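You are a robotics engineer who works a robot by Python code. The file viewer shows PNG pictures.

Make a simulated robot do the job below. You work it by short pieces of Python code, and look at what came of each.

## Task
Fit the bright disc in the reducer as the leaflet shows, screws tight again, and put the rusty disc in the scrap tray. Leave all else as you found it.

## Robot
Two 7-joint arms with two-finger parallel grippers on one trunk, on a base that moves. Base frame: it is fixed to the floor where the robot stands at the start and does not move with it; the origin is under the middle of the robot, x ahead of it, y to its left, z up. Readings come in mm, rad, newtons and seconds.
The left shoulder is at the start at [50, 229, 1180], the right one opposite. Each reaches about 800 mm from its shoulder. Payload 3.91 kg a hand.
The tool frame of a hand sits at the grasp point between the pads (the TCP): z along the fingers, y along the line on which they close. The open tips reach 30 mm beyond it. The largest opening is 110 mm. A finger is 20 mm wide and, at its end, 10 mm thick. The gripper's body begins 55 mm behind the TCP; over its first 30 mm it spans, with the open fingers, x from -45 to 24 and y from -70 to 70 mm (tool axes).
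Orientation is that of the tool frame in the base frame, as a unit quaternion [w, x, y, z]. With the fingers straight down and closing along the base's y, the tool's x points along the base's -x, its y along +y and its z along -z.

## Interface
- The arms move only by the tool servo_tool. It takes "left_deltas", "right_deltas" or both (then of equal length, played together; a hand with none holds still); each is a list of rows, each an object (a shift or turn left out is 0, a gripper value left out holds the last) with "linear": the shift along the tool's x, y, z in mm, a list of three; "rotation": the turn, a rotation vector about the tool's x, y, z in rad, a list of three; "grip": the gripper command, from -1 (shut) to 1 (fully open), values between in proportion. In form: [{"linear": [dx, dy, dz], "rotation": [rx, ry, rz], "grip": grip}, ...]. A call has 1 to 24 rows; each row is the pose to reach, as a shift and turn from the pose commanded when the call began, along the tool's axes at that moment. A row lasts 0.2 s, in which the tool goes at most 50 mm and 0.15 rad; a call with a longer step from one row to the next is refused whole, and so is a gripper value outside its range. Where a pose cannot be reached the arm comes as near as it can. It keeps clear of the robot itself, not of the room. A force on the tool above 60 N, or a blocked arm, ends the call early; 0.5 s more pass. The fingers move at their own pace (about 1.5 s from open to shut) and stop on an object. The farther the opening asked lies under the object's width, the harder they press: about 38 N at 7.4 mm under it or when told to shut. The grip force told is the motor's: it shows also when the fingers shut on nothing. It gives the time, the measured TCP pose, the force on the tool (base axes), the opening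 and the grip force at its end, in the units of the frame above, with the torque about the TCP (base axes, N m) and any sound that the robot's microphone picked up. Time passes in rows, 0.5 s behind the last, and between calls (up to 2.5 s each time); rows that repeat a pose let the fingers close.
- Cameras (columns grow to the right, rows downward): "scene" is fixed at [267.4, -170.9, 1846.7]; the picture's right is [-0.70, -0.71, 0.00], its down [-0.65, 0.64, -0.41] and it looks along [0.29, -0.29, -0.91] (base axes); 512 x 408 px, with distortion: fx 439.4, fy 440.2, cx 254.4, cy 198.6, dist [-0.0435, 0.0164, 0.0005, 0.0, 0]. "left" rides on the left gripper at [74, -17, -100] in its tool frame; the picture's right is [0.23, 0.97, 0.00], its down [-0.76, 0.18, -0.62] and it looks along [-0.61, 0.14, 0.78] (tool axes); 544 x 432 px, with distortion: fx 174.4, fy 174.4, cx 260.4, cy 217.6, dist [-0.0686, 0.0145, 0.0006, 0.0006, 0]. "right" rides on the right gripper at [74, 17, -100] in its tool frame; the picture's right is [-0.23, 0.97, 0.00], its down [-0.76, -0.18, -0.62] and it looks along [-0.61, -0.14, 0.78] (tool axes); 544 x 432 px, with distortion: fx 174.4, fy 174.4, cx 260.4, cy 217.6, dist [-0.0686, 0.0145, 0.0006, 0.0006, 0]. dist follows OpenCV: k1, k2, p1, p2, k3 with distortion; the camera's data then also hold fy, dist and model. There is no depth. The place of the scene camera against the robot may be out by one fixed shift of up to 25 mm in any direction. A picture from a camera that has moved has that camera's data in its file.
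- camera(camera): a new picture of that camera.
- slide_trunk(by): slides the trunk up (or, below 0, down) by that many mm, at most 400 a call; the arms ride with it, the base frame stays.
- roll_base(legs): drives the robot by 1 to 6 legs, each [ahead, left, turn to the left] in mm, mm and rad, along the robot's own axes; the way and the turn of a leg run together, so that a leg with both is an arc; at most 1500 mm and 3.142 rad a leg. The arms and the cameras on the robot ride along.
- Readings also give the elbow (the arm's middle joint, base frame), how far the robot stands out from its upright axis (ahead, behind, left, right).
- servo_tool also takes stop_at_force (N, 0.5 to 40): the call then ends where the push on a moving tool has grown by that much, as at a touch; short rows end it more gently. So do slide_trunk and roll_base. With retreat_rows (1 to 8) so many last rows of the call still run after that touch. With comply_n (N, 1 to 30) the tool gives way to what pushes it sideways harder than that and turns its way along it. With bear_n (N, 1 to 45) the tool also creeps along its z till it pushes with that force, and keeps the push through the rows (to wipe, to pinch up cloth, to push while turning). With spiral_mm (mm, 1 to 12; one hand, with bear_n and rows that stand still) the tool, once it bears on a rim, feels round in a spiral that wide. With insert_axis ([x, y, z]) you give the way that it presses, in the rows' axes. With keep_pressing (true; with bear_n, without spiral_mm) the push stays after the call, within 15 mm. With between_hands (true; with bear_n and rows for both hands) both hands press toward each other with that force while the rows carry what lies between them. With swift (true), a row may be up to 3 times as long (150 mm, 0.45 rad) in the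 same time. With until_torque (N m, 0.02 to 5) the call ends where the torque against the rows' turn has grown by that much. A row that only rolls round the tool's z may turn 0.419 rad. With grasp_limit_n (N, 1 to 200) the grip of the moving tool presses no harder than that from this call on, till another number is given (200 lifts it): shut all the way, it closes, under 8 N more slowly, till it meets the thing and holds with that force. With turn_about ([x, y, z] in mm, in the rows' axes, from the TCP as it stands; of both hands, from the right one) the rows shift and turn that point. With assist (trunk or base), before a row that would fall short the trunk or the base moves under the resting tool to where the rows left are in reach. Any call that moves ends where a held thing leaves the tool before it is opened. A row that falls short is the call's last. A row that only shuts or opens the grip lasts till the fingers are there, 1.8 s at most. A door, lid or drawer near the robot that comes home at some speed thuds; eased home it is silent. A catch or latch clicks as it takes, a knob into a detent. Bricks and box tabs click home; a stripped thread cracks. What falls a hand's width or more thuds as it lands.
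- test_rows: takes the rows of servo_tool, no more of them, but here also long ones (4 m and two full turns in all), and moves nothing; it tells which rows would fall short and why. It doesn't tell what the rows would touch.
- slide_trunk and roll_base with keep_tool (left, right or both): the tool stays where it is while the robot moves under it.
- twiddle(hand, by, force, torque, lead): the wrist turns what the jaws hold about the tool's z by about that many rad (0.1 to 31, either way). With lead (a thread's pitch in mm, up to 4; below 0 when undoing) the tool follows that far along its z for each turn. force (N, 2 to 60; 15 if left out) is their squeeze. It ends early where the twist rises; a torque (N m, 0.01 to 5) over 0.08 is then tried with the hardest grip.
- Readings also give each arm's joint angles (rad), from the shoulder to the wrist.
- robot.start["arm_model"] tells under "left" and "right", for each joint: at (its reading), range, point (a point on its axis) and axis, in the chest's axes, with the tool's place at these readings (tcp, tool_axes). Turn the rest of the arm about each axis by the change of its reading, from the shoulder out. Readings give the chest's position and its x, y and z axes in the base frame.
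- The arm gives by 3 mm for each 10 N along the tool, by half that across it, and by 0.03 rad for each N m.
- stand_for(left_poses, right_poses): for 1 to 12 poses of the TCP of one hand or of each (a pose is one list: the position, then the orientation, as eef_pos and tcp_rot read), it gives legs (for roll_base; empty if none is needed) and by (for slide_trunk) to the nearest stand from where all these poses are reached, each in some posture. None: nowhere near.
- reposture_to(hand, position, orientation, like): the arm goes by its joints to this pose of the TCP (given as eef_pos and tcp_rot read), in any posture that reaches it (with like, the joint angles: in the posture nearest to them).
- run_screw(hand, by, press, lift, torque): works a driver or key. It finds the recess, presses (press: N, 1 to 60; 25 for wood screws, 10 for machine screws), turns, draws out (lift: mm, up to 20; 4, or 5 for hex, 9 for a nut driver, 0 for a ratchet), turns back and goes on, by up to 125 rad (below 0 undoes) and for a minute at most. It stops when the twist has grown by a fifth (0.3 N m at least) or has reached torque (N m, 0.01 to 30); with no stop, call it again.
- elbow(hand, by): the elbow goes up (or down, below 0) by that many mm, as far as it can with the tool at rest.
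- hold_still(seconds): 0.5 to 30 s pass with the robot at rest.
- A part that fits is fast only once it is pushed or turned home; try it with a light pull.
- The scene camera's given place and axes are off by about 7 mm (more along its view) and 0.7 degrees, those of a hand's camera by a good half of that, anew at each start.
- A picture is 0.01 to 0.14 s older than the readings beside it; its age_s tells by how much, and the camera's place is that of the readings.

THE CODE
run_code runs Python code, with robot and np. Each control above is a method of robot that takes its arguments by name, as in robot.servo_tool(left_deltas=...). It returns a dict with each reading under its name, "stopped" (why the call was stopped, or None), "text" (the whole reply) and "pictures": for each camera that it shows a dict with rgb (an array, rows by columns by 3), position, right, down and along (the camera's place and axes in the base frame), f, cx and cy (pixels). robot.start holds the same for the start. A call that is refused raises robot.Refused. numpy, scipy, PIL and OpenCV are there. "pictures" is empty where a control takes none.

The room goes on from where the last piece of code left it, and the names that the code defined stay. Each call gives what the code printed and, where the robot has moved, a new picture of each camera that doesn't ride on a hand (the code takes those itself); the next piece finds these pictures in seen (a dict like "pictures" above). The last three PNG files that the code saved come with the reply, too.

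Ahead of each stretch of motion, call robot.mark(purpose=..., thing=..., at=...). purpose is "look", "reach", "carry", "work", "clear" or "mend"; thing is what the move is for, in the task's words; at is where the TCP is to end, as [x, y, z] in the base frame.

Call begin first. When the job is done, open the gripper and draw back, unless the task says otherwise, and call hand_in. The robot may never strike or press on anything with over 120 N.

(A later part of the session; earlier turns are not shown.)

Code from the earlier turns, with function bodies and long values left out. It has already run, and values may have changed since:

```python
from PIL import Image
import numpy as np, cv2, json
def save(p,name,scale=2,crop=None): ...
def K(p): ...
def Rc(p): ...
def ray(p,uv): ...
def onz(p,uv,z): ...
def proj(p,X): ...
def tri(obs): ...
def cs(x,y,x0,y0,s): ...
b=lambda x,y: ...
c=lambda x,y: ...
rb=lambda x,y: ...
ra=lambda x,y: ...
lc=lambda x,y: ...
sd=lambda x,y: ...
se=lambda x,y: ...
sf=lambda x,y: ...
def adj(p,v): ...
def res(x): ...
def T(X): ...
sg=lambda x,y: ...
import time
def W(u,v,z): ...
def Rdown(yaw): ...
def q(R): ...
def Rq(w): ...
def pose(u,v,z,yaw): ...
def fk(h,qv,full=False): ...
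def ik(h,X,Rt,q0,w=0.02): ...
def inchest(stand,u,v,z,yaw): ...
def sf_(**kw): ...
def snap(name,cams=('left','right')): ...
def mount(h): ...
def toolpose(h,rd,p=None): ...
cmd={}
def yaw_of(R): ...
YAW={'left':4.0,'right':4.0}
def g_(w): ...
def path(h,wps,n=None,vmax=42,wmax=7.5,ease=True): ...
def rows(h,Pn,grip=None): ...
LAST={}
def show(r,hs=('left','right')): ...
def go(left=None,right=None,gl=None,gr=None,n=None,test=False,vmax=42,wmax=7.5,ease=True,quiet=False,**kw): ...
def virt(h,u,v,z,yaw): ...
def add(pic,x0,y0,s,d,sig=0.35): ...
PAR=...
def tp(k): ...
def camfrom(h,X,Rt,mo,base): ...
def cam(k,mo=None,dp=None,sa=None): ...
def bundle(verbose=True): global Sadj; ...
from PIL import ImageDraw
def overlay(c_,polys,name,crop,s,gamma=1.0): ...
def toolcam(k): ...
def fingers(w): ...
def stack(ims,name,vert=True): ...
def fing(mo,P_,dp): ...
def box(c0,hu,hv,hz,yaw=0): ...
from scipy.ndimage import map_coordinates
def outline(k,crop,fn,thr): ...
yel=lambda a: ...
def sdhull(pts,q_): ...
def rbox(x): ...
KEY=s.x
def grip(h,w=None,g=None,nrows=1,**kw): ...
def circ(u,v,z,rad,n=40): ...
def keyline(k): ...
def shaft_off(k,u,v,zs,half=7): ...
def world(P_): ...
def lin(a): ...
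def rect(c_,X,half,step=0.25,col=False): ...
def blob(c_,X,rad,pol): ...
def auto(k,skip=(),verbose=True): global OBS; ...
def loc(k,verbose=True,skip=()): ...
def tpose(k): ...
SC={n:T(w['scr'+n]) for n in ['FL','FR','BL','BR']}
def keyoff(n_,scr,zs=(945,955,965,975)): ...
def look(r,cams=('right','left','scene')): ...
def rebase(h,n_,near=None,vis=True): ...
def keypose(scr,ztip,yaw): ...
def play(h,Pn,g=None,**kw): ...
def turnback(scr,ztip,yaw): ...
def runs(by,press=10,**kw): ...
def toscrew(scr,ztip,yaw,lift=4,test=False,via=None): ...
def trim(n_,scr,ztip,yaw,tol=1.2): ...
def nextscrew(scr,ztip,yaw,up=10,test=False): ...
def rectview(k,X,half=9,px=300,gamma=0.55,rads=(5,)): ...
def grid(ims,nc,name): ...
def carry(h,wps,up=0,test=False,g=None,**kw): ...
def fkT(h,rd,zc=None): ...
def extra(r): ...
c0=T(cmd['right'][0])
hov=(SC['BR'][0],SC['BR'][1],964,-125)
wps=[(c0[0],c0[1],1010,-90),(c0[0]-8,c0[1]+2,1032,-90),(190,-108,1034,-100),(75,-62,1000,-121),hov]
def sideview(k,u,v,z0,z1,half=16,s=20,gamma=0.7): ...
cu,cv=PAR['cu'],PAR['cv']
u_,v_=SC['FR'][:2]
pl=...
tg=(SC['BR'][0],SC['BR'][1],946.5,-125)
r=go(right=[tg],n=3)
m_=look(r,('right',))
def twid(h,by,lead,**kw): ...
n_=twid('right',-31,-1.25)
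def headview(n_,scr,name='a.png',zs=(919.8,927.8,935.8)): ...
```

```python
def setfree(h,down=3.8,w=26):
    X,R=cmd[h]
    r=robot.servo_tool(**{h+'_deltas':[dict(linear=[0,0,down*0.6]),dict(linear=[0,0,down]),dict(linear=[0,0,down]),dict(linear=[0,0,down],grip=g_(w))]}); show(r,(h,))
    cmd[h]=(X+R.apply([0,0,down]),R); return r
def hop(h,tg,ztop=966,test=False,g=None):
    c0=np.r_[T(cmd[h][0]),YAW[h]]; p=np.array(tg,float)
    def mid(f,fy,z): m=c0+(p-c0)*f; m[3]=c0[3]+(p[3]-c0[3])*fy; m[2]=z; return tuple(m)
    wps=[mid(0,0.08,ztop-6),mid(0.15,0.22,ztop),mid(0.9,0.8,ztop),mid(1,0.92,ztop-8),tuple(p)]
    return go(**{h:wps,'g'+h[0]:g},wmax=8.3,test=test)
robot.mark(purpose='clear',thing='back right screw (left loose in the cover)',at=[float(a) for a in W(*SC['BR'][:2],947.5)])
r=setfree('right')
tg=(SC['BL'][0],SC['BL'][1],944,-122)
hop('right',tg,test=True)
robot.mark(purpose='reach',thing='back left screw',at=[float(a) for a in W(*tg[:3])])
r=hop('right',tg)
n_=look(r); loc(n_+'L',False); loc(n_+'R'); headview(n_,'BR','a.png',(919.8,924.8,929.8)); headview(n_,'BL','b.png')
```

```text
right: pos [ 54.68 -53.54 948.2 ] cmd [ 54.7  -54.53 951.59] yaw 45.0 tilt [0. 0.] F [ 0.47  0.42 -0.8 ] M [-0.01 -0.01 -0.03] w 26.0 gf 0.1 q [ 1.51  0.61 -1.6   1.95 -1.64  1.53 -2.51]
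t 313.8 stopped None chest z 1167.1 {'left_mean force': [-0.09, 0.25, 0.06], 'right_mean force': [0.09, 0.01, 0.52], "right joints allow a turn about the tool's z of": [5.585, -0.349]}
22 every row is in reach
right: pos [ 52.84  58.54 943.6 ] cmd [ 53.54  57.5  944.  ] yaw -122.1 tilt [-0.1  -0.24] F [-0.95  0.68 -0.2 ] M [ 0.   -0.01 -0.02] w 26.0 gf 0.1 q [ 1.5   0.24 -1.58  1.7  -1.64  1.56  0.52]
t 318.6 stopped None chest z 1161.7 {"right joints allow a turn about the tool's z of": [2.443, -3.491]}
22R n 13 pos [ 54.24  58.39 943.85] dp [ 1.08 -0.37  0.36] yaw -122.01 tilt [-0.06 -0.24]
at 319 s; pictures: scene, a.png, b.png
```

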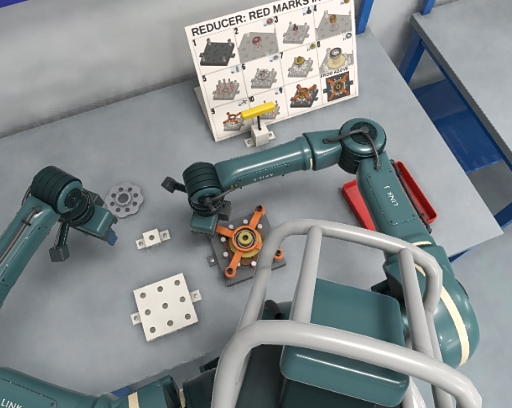

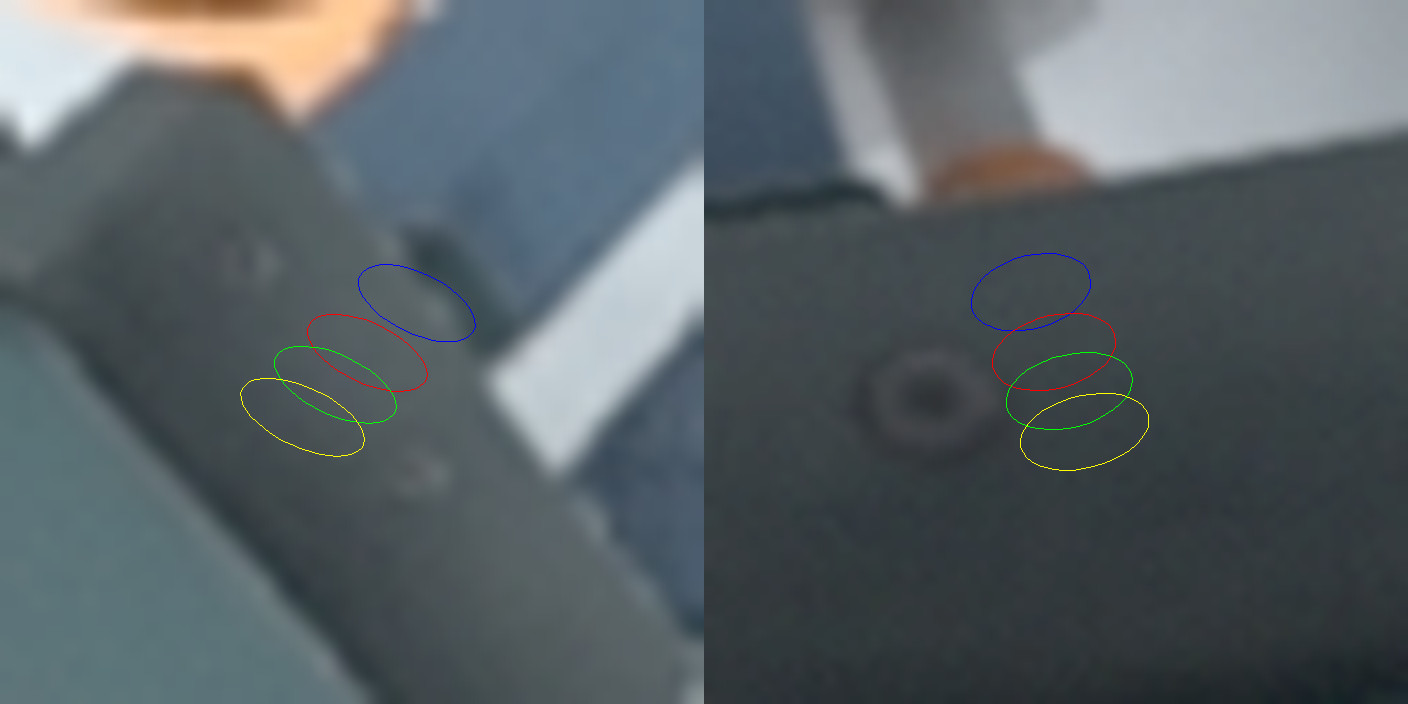

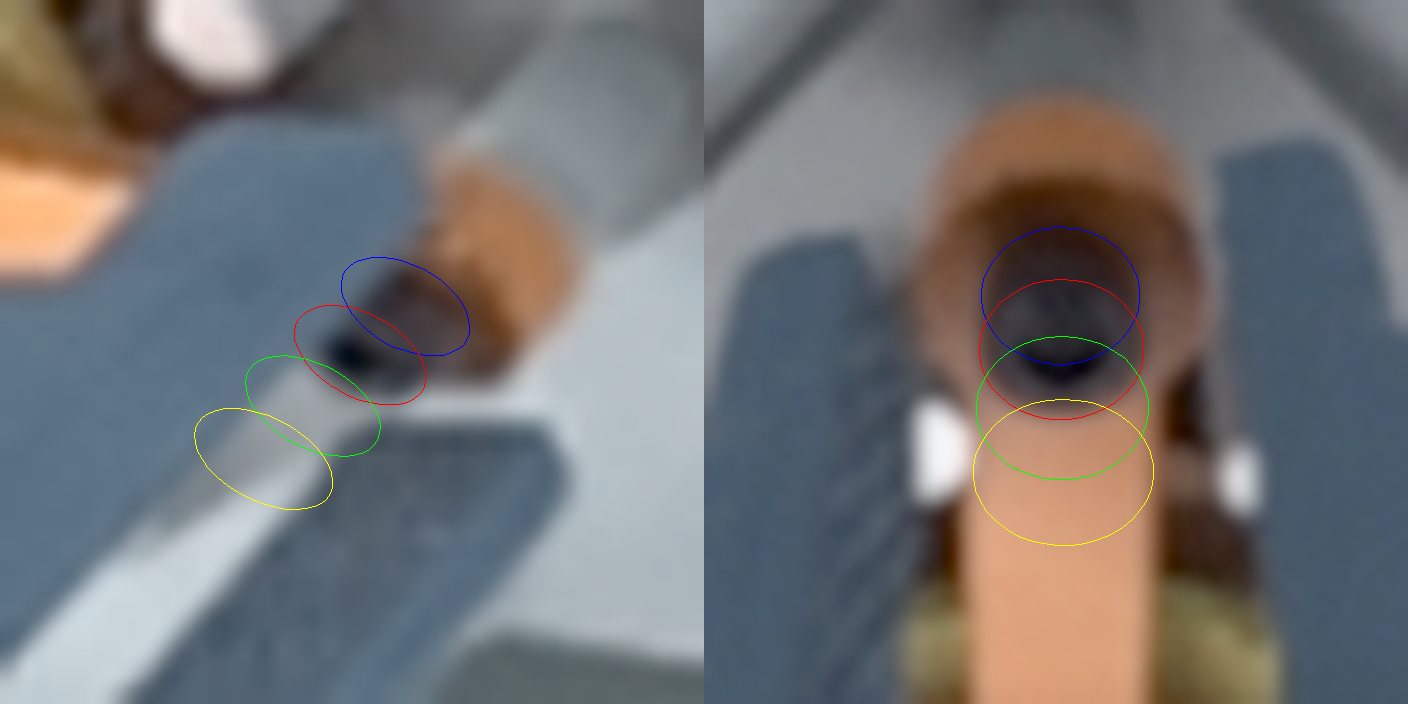

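```python
robot.mark(purpose='work',thing='back left screw: spin out',at=[float(a) for a in W(*SC['BL'][:2],950)])
n_=twid('right',-31,-1.25); headview(n_,'BL')
```

```text
['left_mean force: [0.03, 0.04, 0.06]', 'right_mean force: [-0.01, -0.21, 0.03]', 'fingers rolled: -18.85', 'strokes: 7']
right: pos [ 53.67  58.14 949.4 ] cmd [ 53.54  57.5  944.  ] yaw 58.9 tilt [0.03 0.49] F [-0.75  0.22  0.  ] M [-0.03  0.02 -0.02] w 19.9 gf 0.0 q [ 1.51  0.25 -1.58  1.71 -1.63  1.55 -2.65]
t 387.4 stopped None chest z 1161.7 {'left_mean force': [0.03, 0.04, 0.06], 'right_mean force': [-0.01, -0.21, 0.03], 'fingers rolled': -18.85, 'strokes': 7}
wall 73.8674578666687
23R n 16 pos [ 53.67  57.29 948.69] dp [ 0.21 -0.59  0.07] yaw 58.92 tilt [-0.01  0.5 ]
at 387 s; pictures: scene, a.png
```

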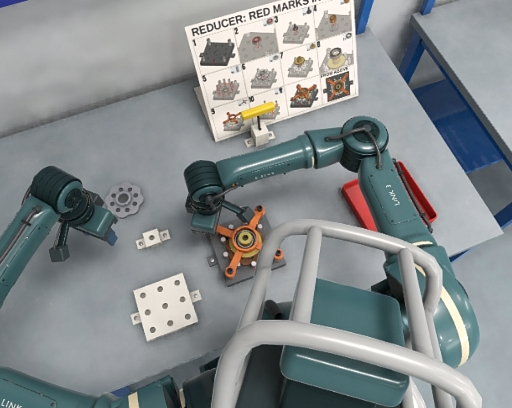

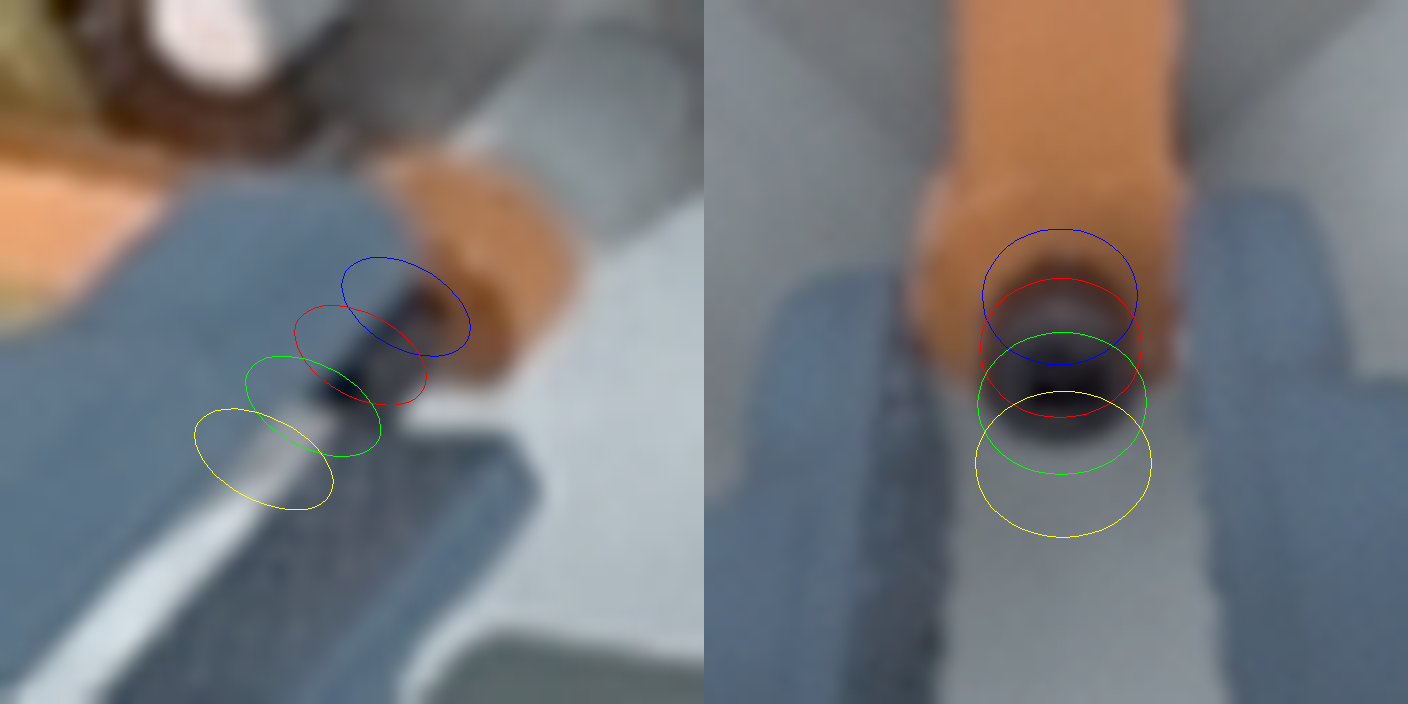

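```python
n_=twid('right',-12,-1.25); headview(n_,'BL')
```

```text
['fingers rolled: -6.283', 'strokes: 3']
right: pos [ 53.84  57.99 955.2 ] cmd [ 53.67  57.29 948.69] yaw 59.5 tilt [0.02 0.32] F [-0.17 -0.62  0.6 ] M [ 0.02 -0.01 -0.04] w 12.3 gf 13.2 q [ 1.52  0.25 -1.56  1.71 -1.62  1.57 -2.65]
t 414.2 stopped it has come off its thread and is still held chest z 1161.7 {'fingers rolled': -6.283, 'strokes': 3}
wall 21.357566356658936
24R n 17 pos [ 53.6   57.17 954.45] dp [-0.46 -0.89 -0.55] yaw 59.47 tilt [-0.08  0.3 ]
at 414 s; pictures: scene, a.png
```

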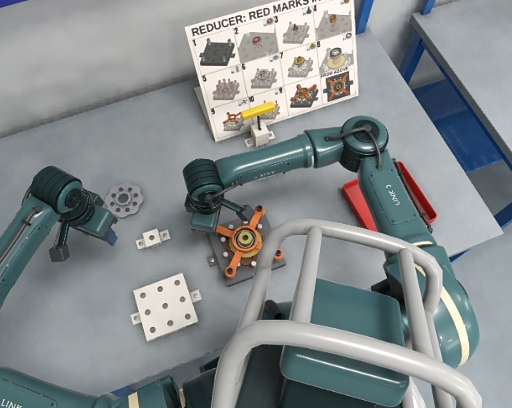

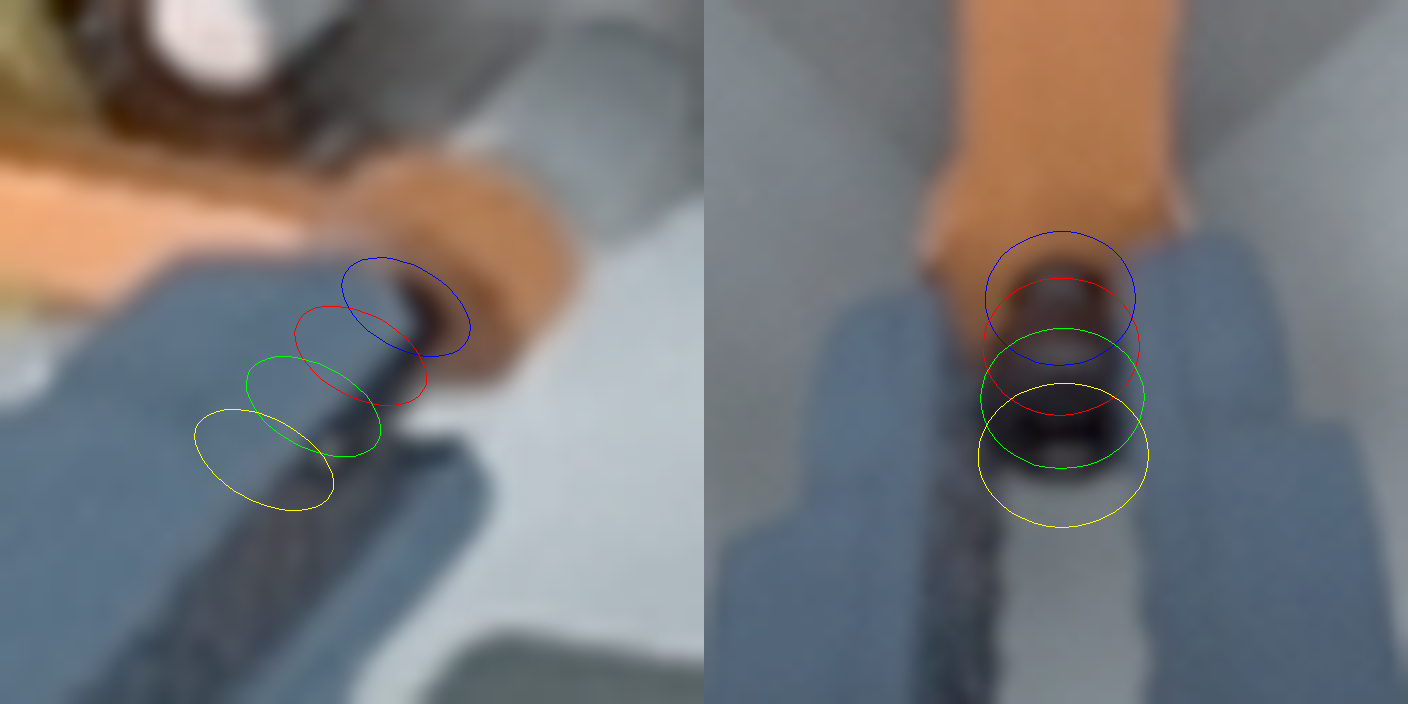

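```python
robot.mark(purpose='clear',thing='back left screw (left loose in the cover)',at=[float(a) for a in W(*SC['BL'][:2],950.5)])
r=setfree('right',4)
tg=(SC['FL'][0],SC['FL'][1],944,-118)
hop('right',tg,test=True)
robot.mark(purpose='reach',thing='front left screw',at=[float(a) for a in W(*tg[:3])])
r=hop('right',tg)
n_=look(r); loc(n_+'L',False); loc(n_+'R'); headview(n_,'BL','a.png',(919.8,924.8,929.8)); headview(n_,'FL','b.png')
```

```text
right: pos [ 54.21  57.39 950.5 ] cmd [ 53.6   57.17 954.45] yaw 59.5 tilt [0.02 0.32] F [0.59 0.91 0.1 ] M [-0.   -0.02  0.  ] w 25.9 gf 0.1 q [ 1.51  0.25 -1.57  1.7  -1.63  1.56 -2.66]
t 415.6 stopped None chest z 1161.7 {'left_mean force': [-0.01, 0.16, 0.03], 'right_mean force': [0.1, 0.1, 0.06], "right joints allow a turn about the tool's z of": [5.76, -0.349]}
23 every row is in reach
right: pos [-58.89  58.16 944.2 ] cmd [-58.24  56.64 944.  ] yaw -117.8 tilt [-0.08 -0.08] F [-0.03  0.32  0.4 ] M [-0.   -0.02  0.01] w 25.9 gf 0.2 q [ 1.44  0.22 -1.55  2.05 -1.69  1.62  0.81]
t 420.7 stopped None chest z 1161.7 {"right joints allow a turn about the tool's z of": [2.269, -3.84]}
25R n 13 pos [-57.37  57.62 943.73] dp [ 1.07 -0.03  0.  ] yaw -117.86 tilt [-0.03 -0.05]
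at 421 s; pictures: scene, a.png, b.png
```

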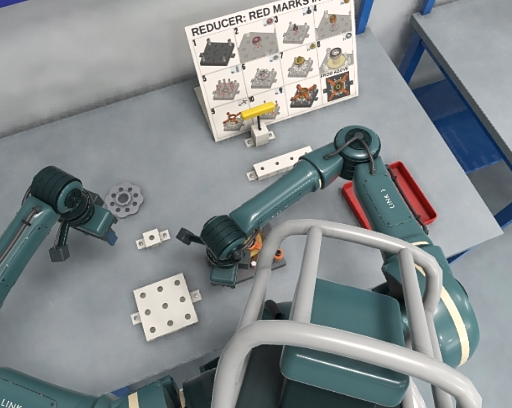

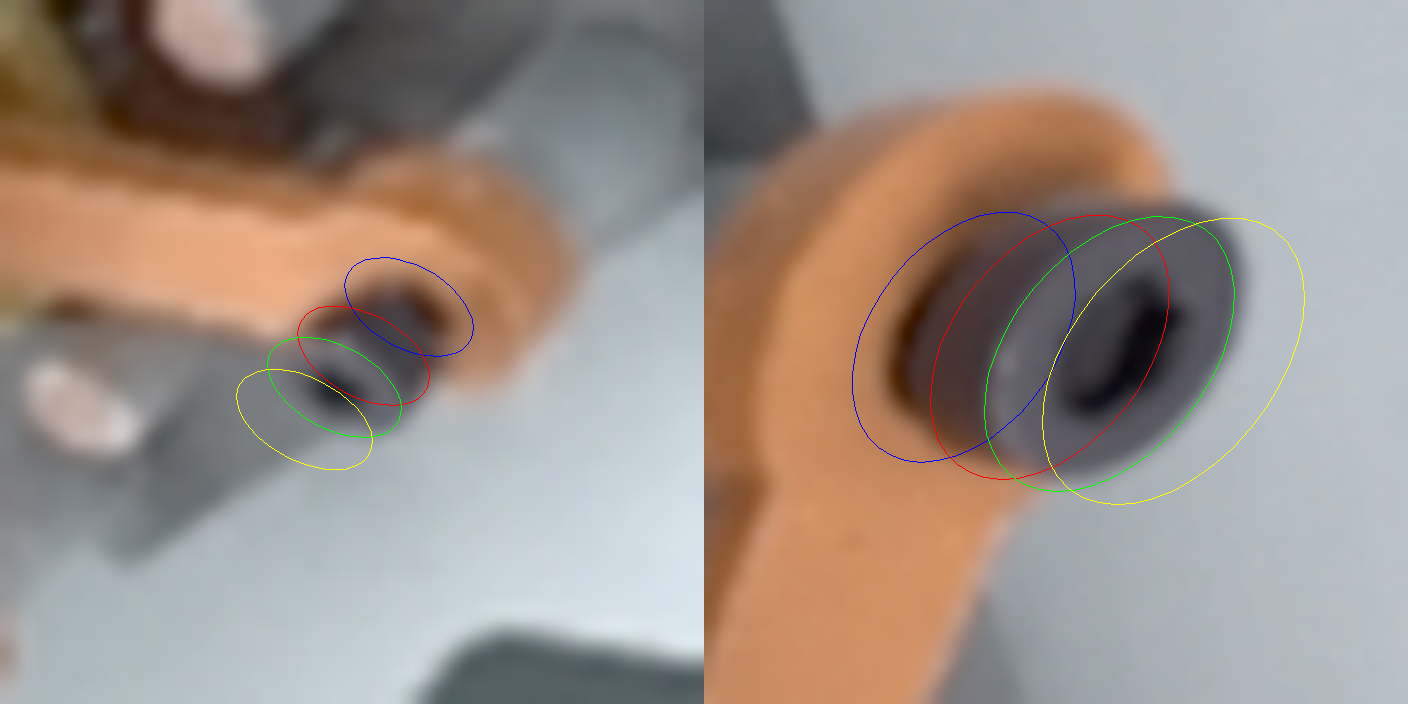

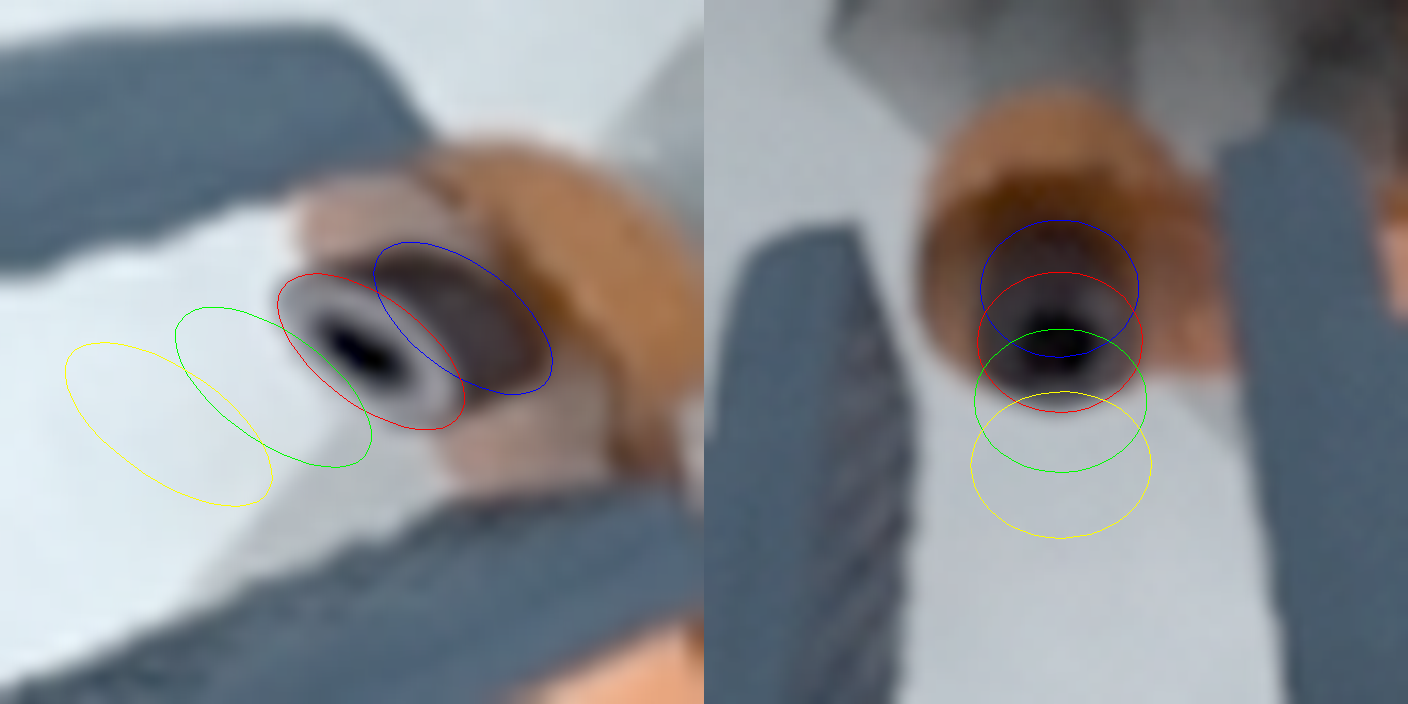

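```python
robot.mark(purpose='work',thing='front left screw: spin out',at=[float(a) for a in W(*SC['FL'][:2],950)])
n_=twid('right',-31,-1.25)
if LAST['r']['stopped'] is None: n_=twid('right',-12,-1.25)
headview(n_,'FL')
```

```text
['left_mean force: [-0.07, 0.21, 0.05]', 'right_mean force: [-0.22, -0.03, -0.15]', 'fingers rolled: -19.199', 'strokes: 7']
right: pos [-58.83  57.53 948.3 ] cmd [-58.24  56.64 944.  ] yaw 82.3 tilt [0. 0.] F [-0.06 -0.35  0.  ] M [-0.02 -0.02 -0.01] w 21.3 gf 0.0 q [ 1.52  0.22 -1.61  2.05 -1.64  1.55 -2.67]
t 489.4 stopped None chest z 1161.7 {'left_mean force': [-0.07, 0.21, 0.05], 'right_mean force': [-0.22, -0.03, -0.15], 'fingers rolled': -19.199, 'strokes': 7}
wall 72.92756342887878
26R n 7 pos [-58.31  56.74 948.65] dp [-0.14 -0.51  0.56] yaw 82.25 tilt [-0.08  0.01]
['fingers rolled: -6.109', 'strokes: 3']
right: pos [-59.32  56.89 954.9 ] cmd [-58.31  56.74 948.65] yaw 72.3 tilt [0. 0.] F [-0.39  0.16 -1.  ] M [-0.   -0.02  0.  ] w 12.3 gf 13.0 q [ 1.52  0.22 -1.58  2.06 -1.62  1.57 -2.5 ]
t 516.7 stopped it has come off its thread and is still held chest z 1161.7 {'fingers rolled': -6.109, 'strokes': 3}
wall 24.91778540611267
27R n 7 pos [-58.65  56.63 954.8 ] dp [ 0.28 -0.36  0.31] yaw 72.31 tilt [-0.08 -0.11]
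at 517 s; pictures: scene, a.png
```

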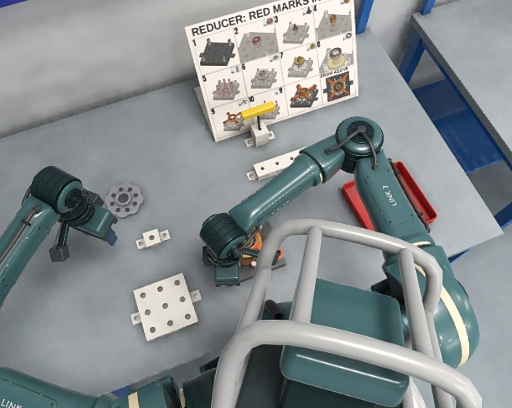

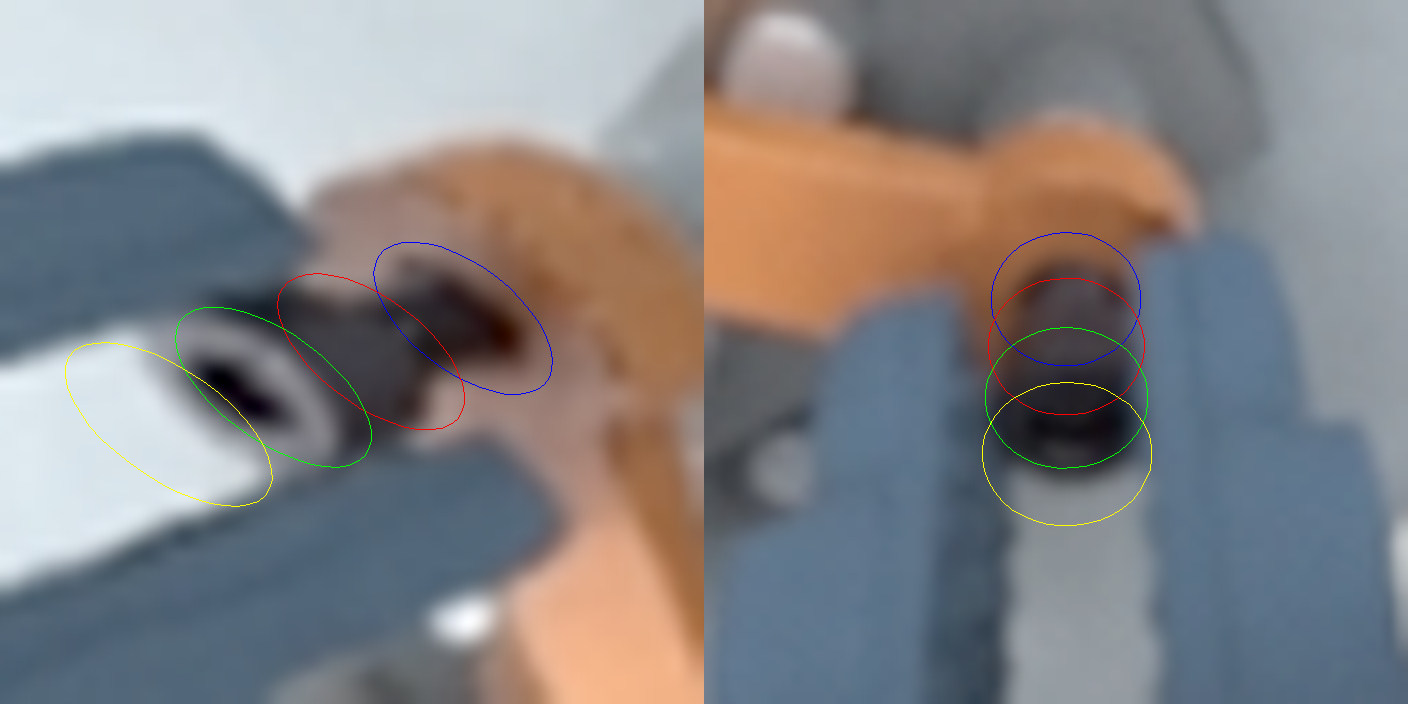

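```python
tg=(SC['FR'][0],SC['FR'][1],944,-112)
robot.mark(purpose='clear',thing='front left screw (left loose in the cover)',at=[float(a) for a in W(*SC['FL'][:2],950.5)])
r=setfree('right',4)
hop('right',tg,test=True)
```

```text
right: pos [-58.39  55.76 951.5 ] cmd [-58.65  56.63 954.8 ] yaw 72.3 tilt [0. 0.] F [-0.83 -0.36 -0.5 ] M [ 0.01 -0.02  0.  ] w 25.9 gf 0.1 q [ 1.51  0.22 -1.59  2.05 -1.64  1.57 -2.5 ]
t 517.8 stopped None chest z 1161.7 {'left_mean force': [-0.06, -0.42, -0.26], 'right_mean force': [0.05, -0.27, -0.23], "right joints allow a turn about the tool's z of": [5.585, -0.349]}
24 right hand would fall short: row 23, 24 (row 23: joint 7 at its end (1 is at the shoulder); short by 3.0 mm and 2.723 rad; another posture of the arm reaches the last pose; with assist the robot looks for a place from which the rows are in reach)
at 518 s; pictures: scene
```

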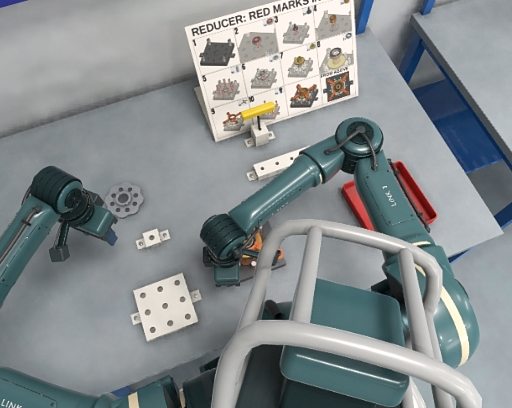

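```python
tg=(SC['FR'][0],SC['FR'][1],944,-104)
rr=hop('right',tg,test=True)
assert 'every row' in rr['text']
robot.mark(purpose='reach',thing='front right screw',at=[float(a) for a in W(*tg[:3])])
r=hop('right',tg)
n_=look(r); loc(n_+'L',False); X,Rt=loc(n_+'R'); e=T(X)-np.array(tg[:3]); print(e)
if np.hypot(*e[:2])<2 and abs(e[2])<1.2:
    robot.mark(purpose='work',thing='front right screw: spin out',at=[float(a) for a in W(*SC['FR'][:2],950)])
    n_=twid('right',-31,-1.25)
    if LAST['r']['stopped'] is None: n_=twid('right',-12,-1.25)
headview(n_,'FR')
```

```text
23 every row is in reach
right: pos [-57.19 -54.09 943.6 ] cmd [-57.38 -55.13 944.  ] yaw -104.0 tilt [ 0.09 -0.07] F [-0.13  0.05  0.2 ] M [ 0.04 -0.01 -0.02] w 25.9 gf 0.0 q [ 1.43  0.62 -1.55  2.33 -1.7   1.61  0.45]
t 522.9 stopped None chest z 1161.9 {"right joints allow a turn about the tool's z of": [2.618, -3.316]}
28R n 8 pos [-57.64 -53.92 943.51] dp [ 0.27  0.57 -0.27] yaw -104.03 tilt [ 0.11 -0.05]
[-0.26  1.21 -0.49]
['left_mean force: [0.06, -0.04, 0.25]', 'right_mean force: [-0.06, -0.17, -0.34]', 'fingers rolled: -18.675', 'strokes: 7']
right: pos [-56.8  -55.01 949.6 ] cmd [-57.38 -55.13 944.  ] yaw 65.8 tilt [-0.56  0.57] F [-2.13 -0.37 -0.5 ] M [ 0.   -0.01 -0.01] w 21.6 gf 0.0 q [ 1.33  0.63 -1.43  2.33 -1.7   1.69 -2.54]
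t 591.4 stopped None chest z 1161.9 {'left_mean force': [0.06, -0.04, 0.25], 'right_mean force': [-0.06, -0.17, -0.34], 'fingers rolled': -18.675, 'strokes': 7}
wall 74.4424695968628
29R n 4 pos [-57.37 -55.19 949.2 ] dp [-0.65 -0.13 -0.01] yaw 65.82 tilt [-0.59  0.55]
['fingers rolled: -6.283', 'strokes: 3']
right: pos [-57.03 -55.22 955.6 ] cmd [-57.37 -55.19 949.2 ] yaw 66.1 tilt [-0.65  0.33] F [ 0.63  0.05 -0.3 ] M [-0.02 -0.01  0.02] w 12.4 gf 13.2 q [ 1.32  0.62 -1.39  2.33 -1.69  1.72 -2.54]
t 618.0 stopped it has come off its thread and is still held chest z 1161.9 {'fingers rolled': -6.283, 'strokes': 3}
wall 20.57994294166565
30R n 5 pos [-56.95 -54.79 955.49] dp [-0.14 -0.07  0.1 ] yaw 66.01 tilt [-0.69  0.4 ]
at 618 s; pictures: scene, a.png
```

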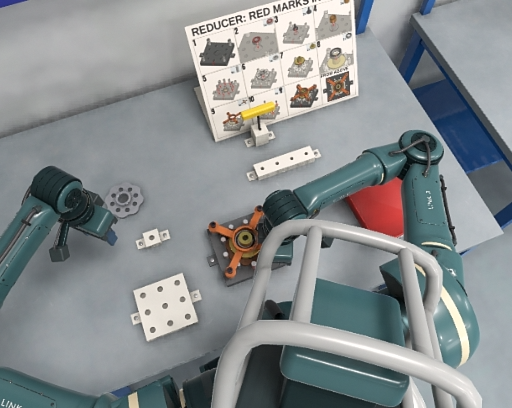

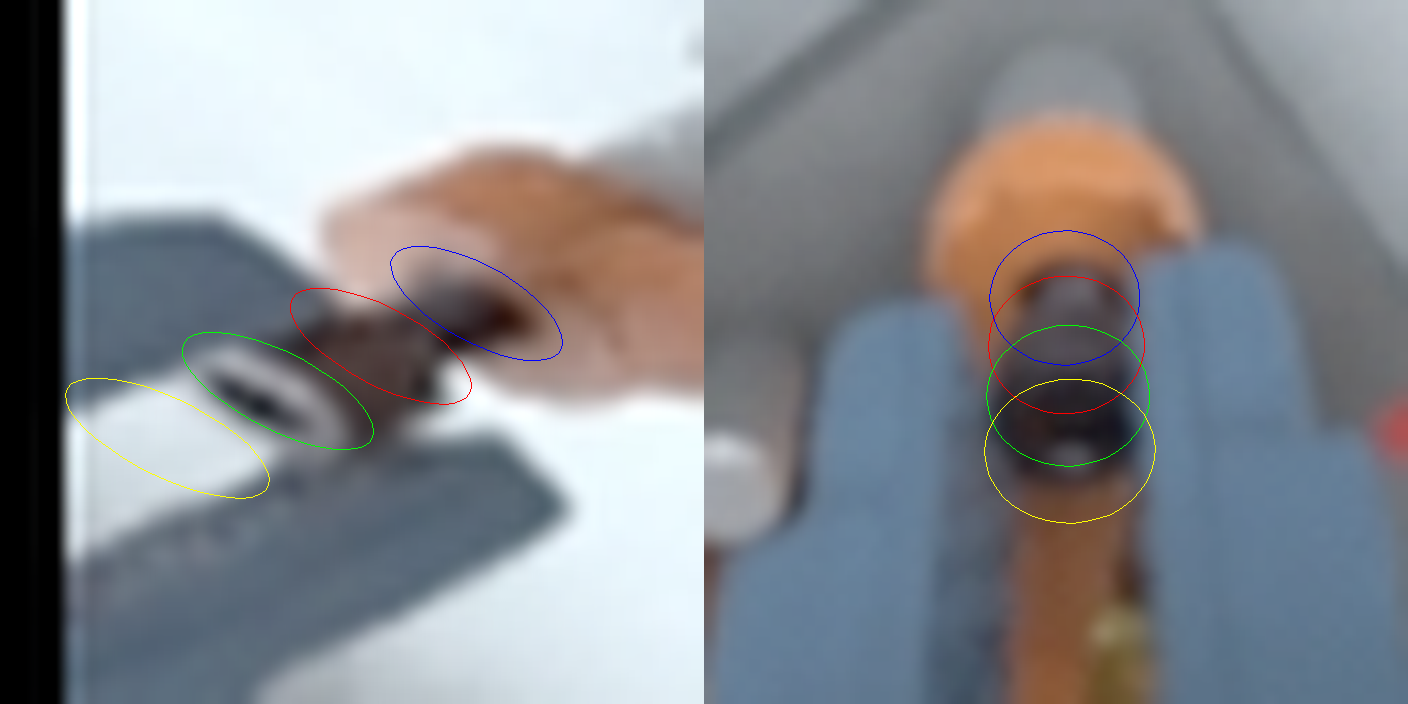

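```python
CU,CV,CA=PAR['cu'],PAR['cv'],np.degrees(PAR['a'])
robot.mark(purpose='clear',thing='front right screw (left loose in the cover)',at=[float(a) for a in W(*SC['FR'][:2],951)])
r=setfree('right',4)
c0=T(cmd['right'][0]); y0=YAW['right']
tg=(CU,CV,938.5,CA)
wps=[(c0[0],c0[1],962,y0-4),(c0[0]+8,c0[1]+8,968,y0-14),(CU-3,CV-3,968,CA+6),(CU,CV,960,CA),tg]
gf=lambda Pn:[g_(26) if i==0 else g_(76) for i,p in enumerate(Pn)]
go(right=wps,test=True,n=13)
robot.mark(purpose='reach',thing='reducer cover',at=[float(a) for a in W(*tg[:3])])
r=go(right=wps,gr=gf,n=13)
n_=look(r); loc(n_+'L',False); X,Rt=loc(n_+'R')
pl=[(circ(CU,CV,z,rr),col) for z,rr,col in [(926.7,15,(255,0,0)),(924.5,29,(0,255,0)),(924.5,23.5,(0,255,0))]]+[circ(*SC[s][:2],924.8,6.3) for s in ['FL','FR','BL','BR']]
overlay(cam(n_+'R'),pl,'a.png',(100,20,440,270),4.5,0.8); overlay(cam(n_+'L'),pl,'b.png',(0,120,170,260),8,0.8)
```

```text
right: pos [-56.35 -55.03 951.2 ] cmd [-56.95 -54.79 955.49] yaw 66.2 tilt [-0.65  0.33] F [ 0.68  0.19 -0.5 ] M [-0.03  0.03 -0.05] w 25.7 gf 0.1 q [ 1.31  0.62 -1.4   2.33 -1.7   1.72 -2.54]
t 619.1 stopped None chest z 1161.9 {'left_mean force': [0.06, 0.37, -0.09], 'right_mean force': [0.2, 0.19, 0.26], "right joints allow a turn about the tool's z of": [5.585, -0.349]}
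13 every row is in reach
right: pos [ -2.8    1.03 939.6 ] cmd [ -1.92   1.19 938.5 ] yaw 0.5 tilt [-0.14  0.09] F [-0.59  0.62 -0.4 ] M [-0.04  0.   -0.04] w 76.5 gf 0.1 q [ 1.36  0.44 -1.46  2.03 -1.73  1.67 -1.5 ]
t 622.1 stopped None chest z 1159.6 {"right joints allow a turn about the tool's z of": [4.538, -1.396]}
31R n 8 pos [ -2.15   0.54 939.68] dp [-0.37  0.07  0.49] yaw 0.55 tilt [-0.2   0.07]
at 622 s; pictures: scene, a.png, b.png
```

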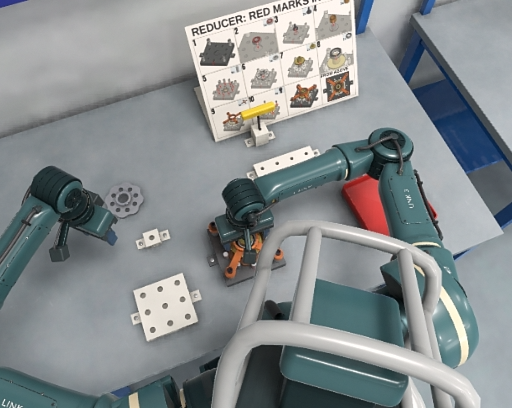

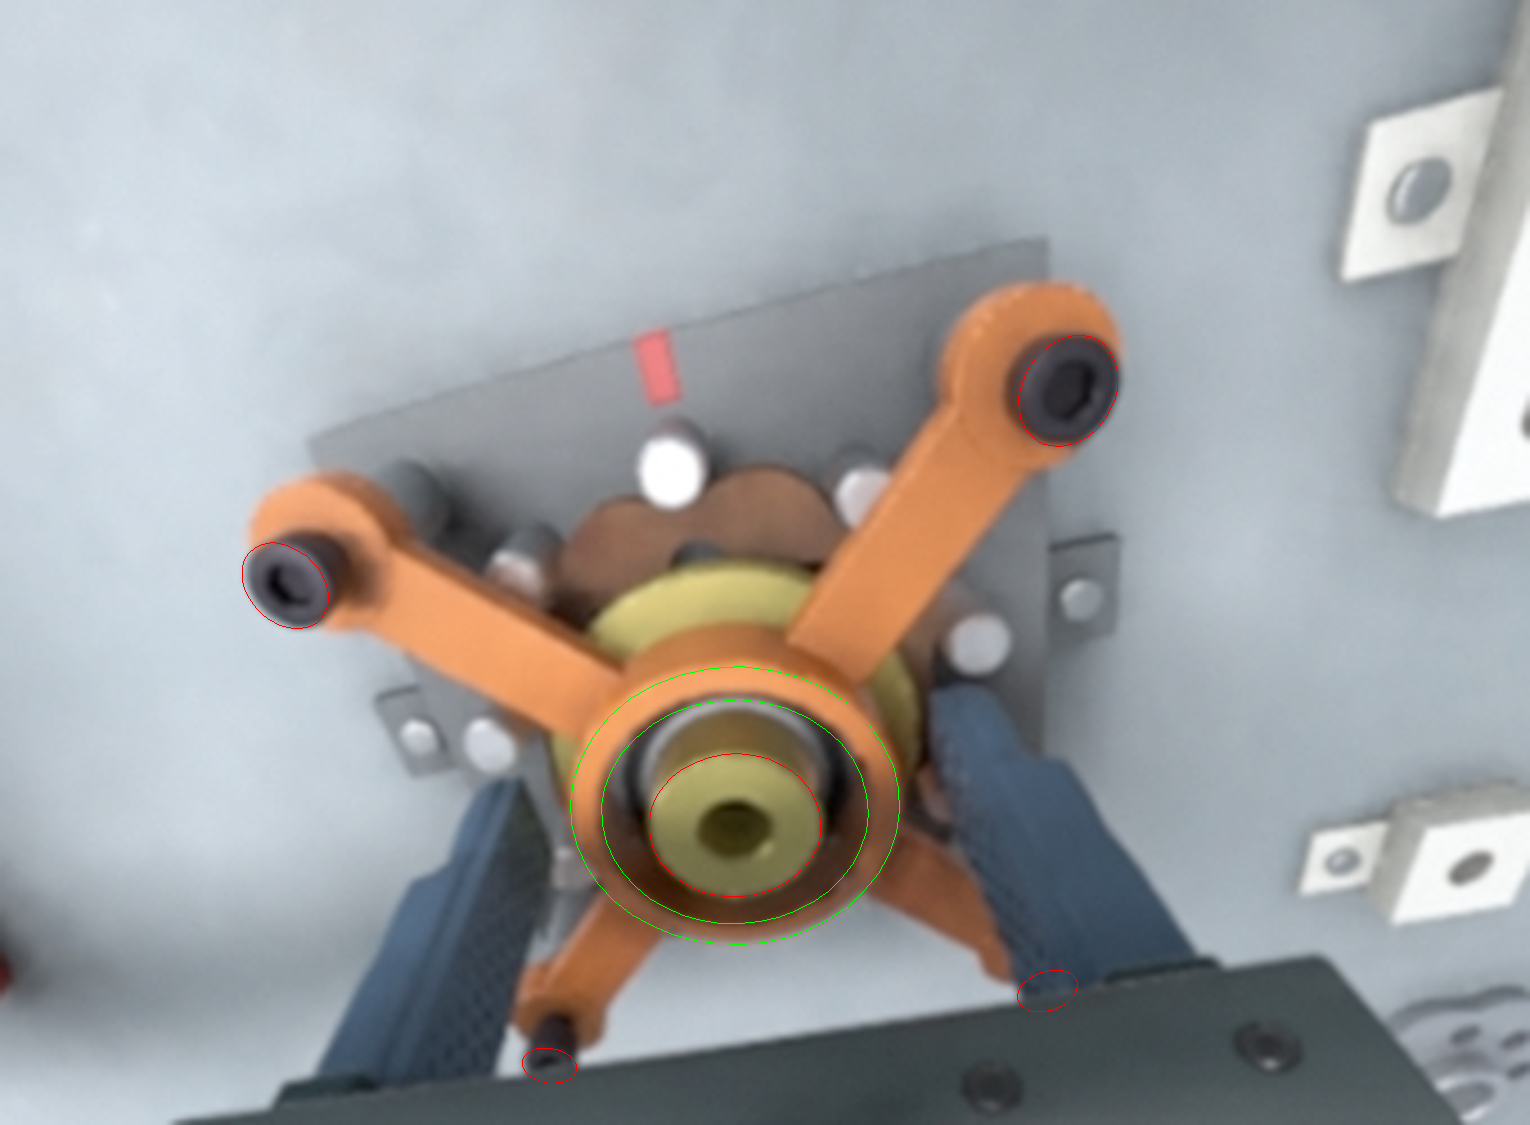

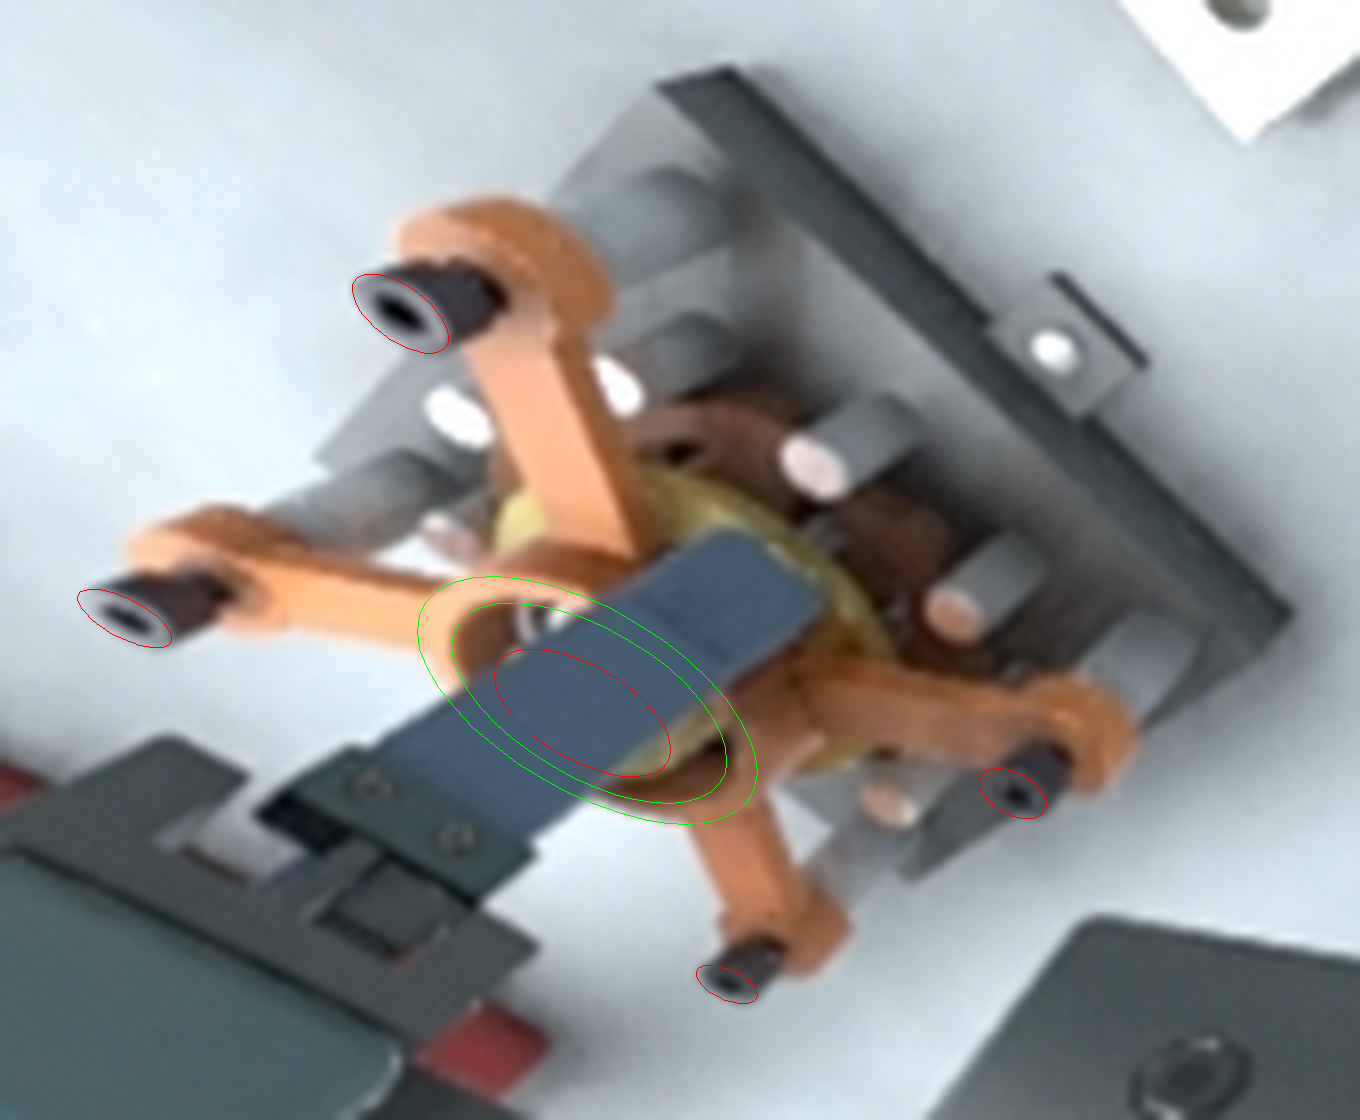

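```python
r=grip('right',g=-1)
nG=look(r); loc(nG+'R'); COVG=nG
robot.mark(purpose='carry',thing='reducer cover with its screws',at=[float(a) for a in W(25,-190,887)])
r=play('right',[(CU,CV,z,CA) for z in (941,944,947,949)],stop_at_force=14); extra(r)
n_=look(r); loc(n_+'L',False); X,Rt=loc(n_+'R')
overlay(cam(n_+'R'),pl,'a.png',(100,20,440,270),4.5,0.8); overlay(cam(n_+'L'),pl,'b.png',(0,120,170,260),8,0.8)
```

```text
right: pos [ -2.75   1.16 939.6 ] cmd [ -1.92   1.19 938.5 ] yaw 0.5 tilt [-0.14  0.09] F [ 0.82 -0.63 -0.5 ] M [0.06 0.04 0.02] w 58.3 gf 38.1 q [ 1.36  0.43 -1.46  2.03 -1.73  1.67 -1.5 ]
t 623.2 stopped None chest z 1159.6 {'left_mean force': [-0.12, 0.09, 0.02], 'right_mean force': [-0.13, 0.16, 0.14], "right joints allow a turn about the tool's z of": [4.538, -1.396]}
32R n 8 pos [ -1.93   0.81 938.73] dp [-0.11  0.   -0.44] yaw 0.55 tilt [-0.18  0.09]
right: pos [ -2.    1.7 943.6] cmd [ -1.92   1.19 949.  ] yaw 0.4 tilt [-0.25  0.06] F [ -0.08   1.71 -13.5 ] M [-0.01 -0.12 -0.02] w 58.3 gf 38.2 q [ 1.37  0.43 -1.45  2.04 -1.72  1.68 -1.5 ]
t 624.2 stopped None chest z 1159.6 {"right joints allow a turn about the tool's z of": [4.538, -1.396]}
["right joints allow a turn about the tool's z of: [4.538, -1.396]"]
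33R n 8 pos [ -2.47   0.89 943.7 ] dp [-0.8  -0.43 -0.43] yaw 0.52 tilt [-0.3   0.06]
at 624 s; pictures: scene, a.png, b.png
```

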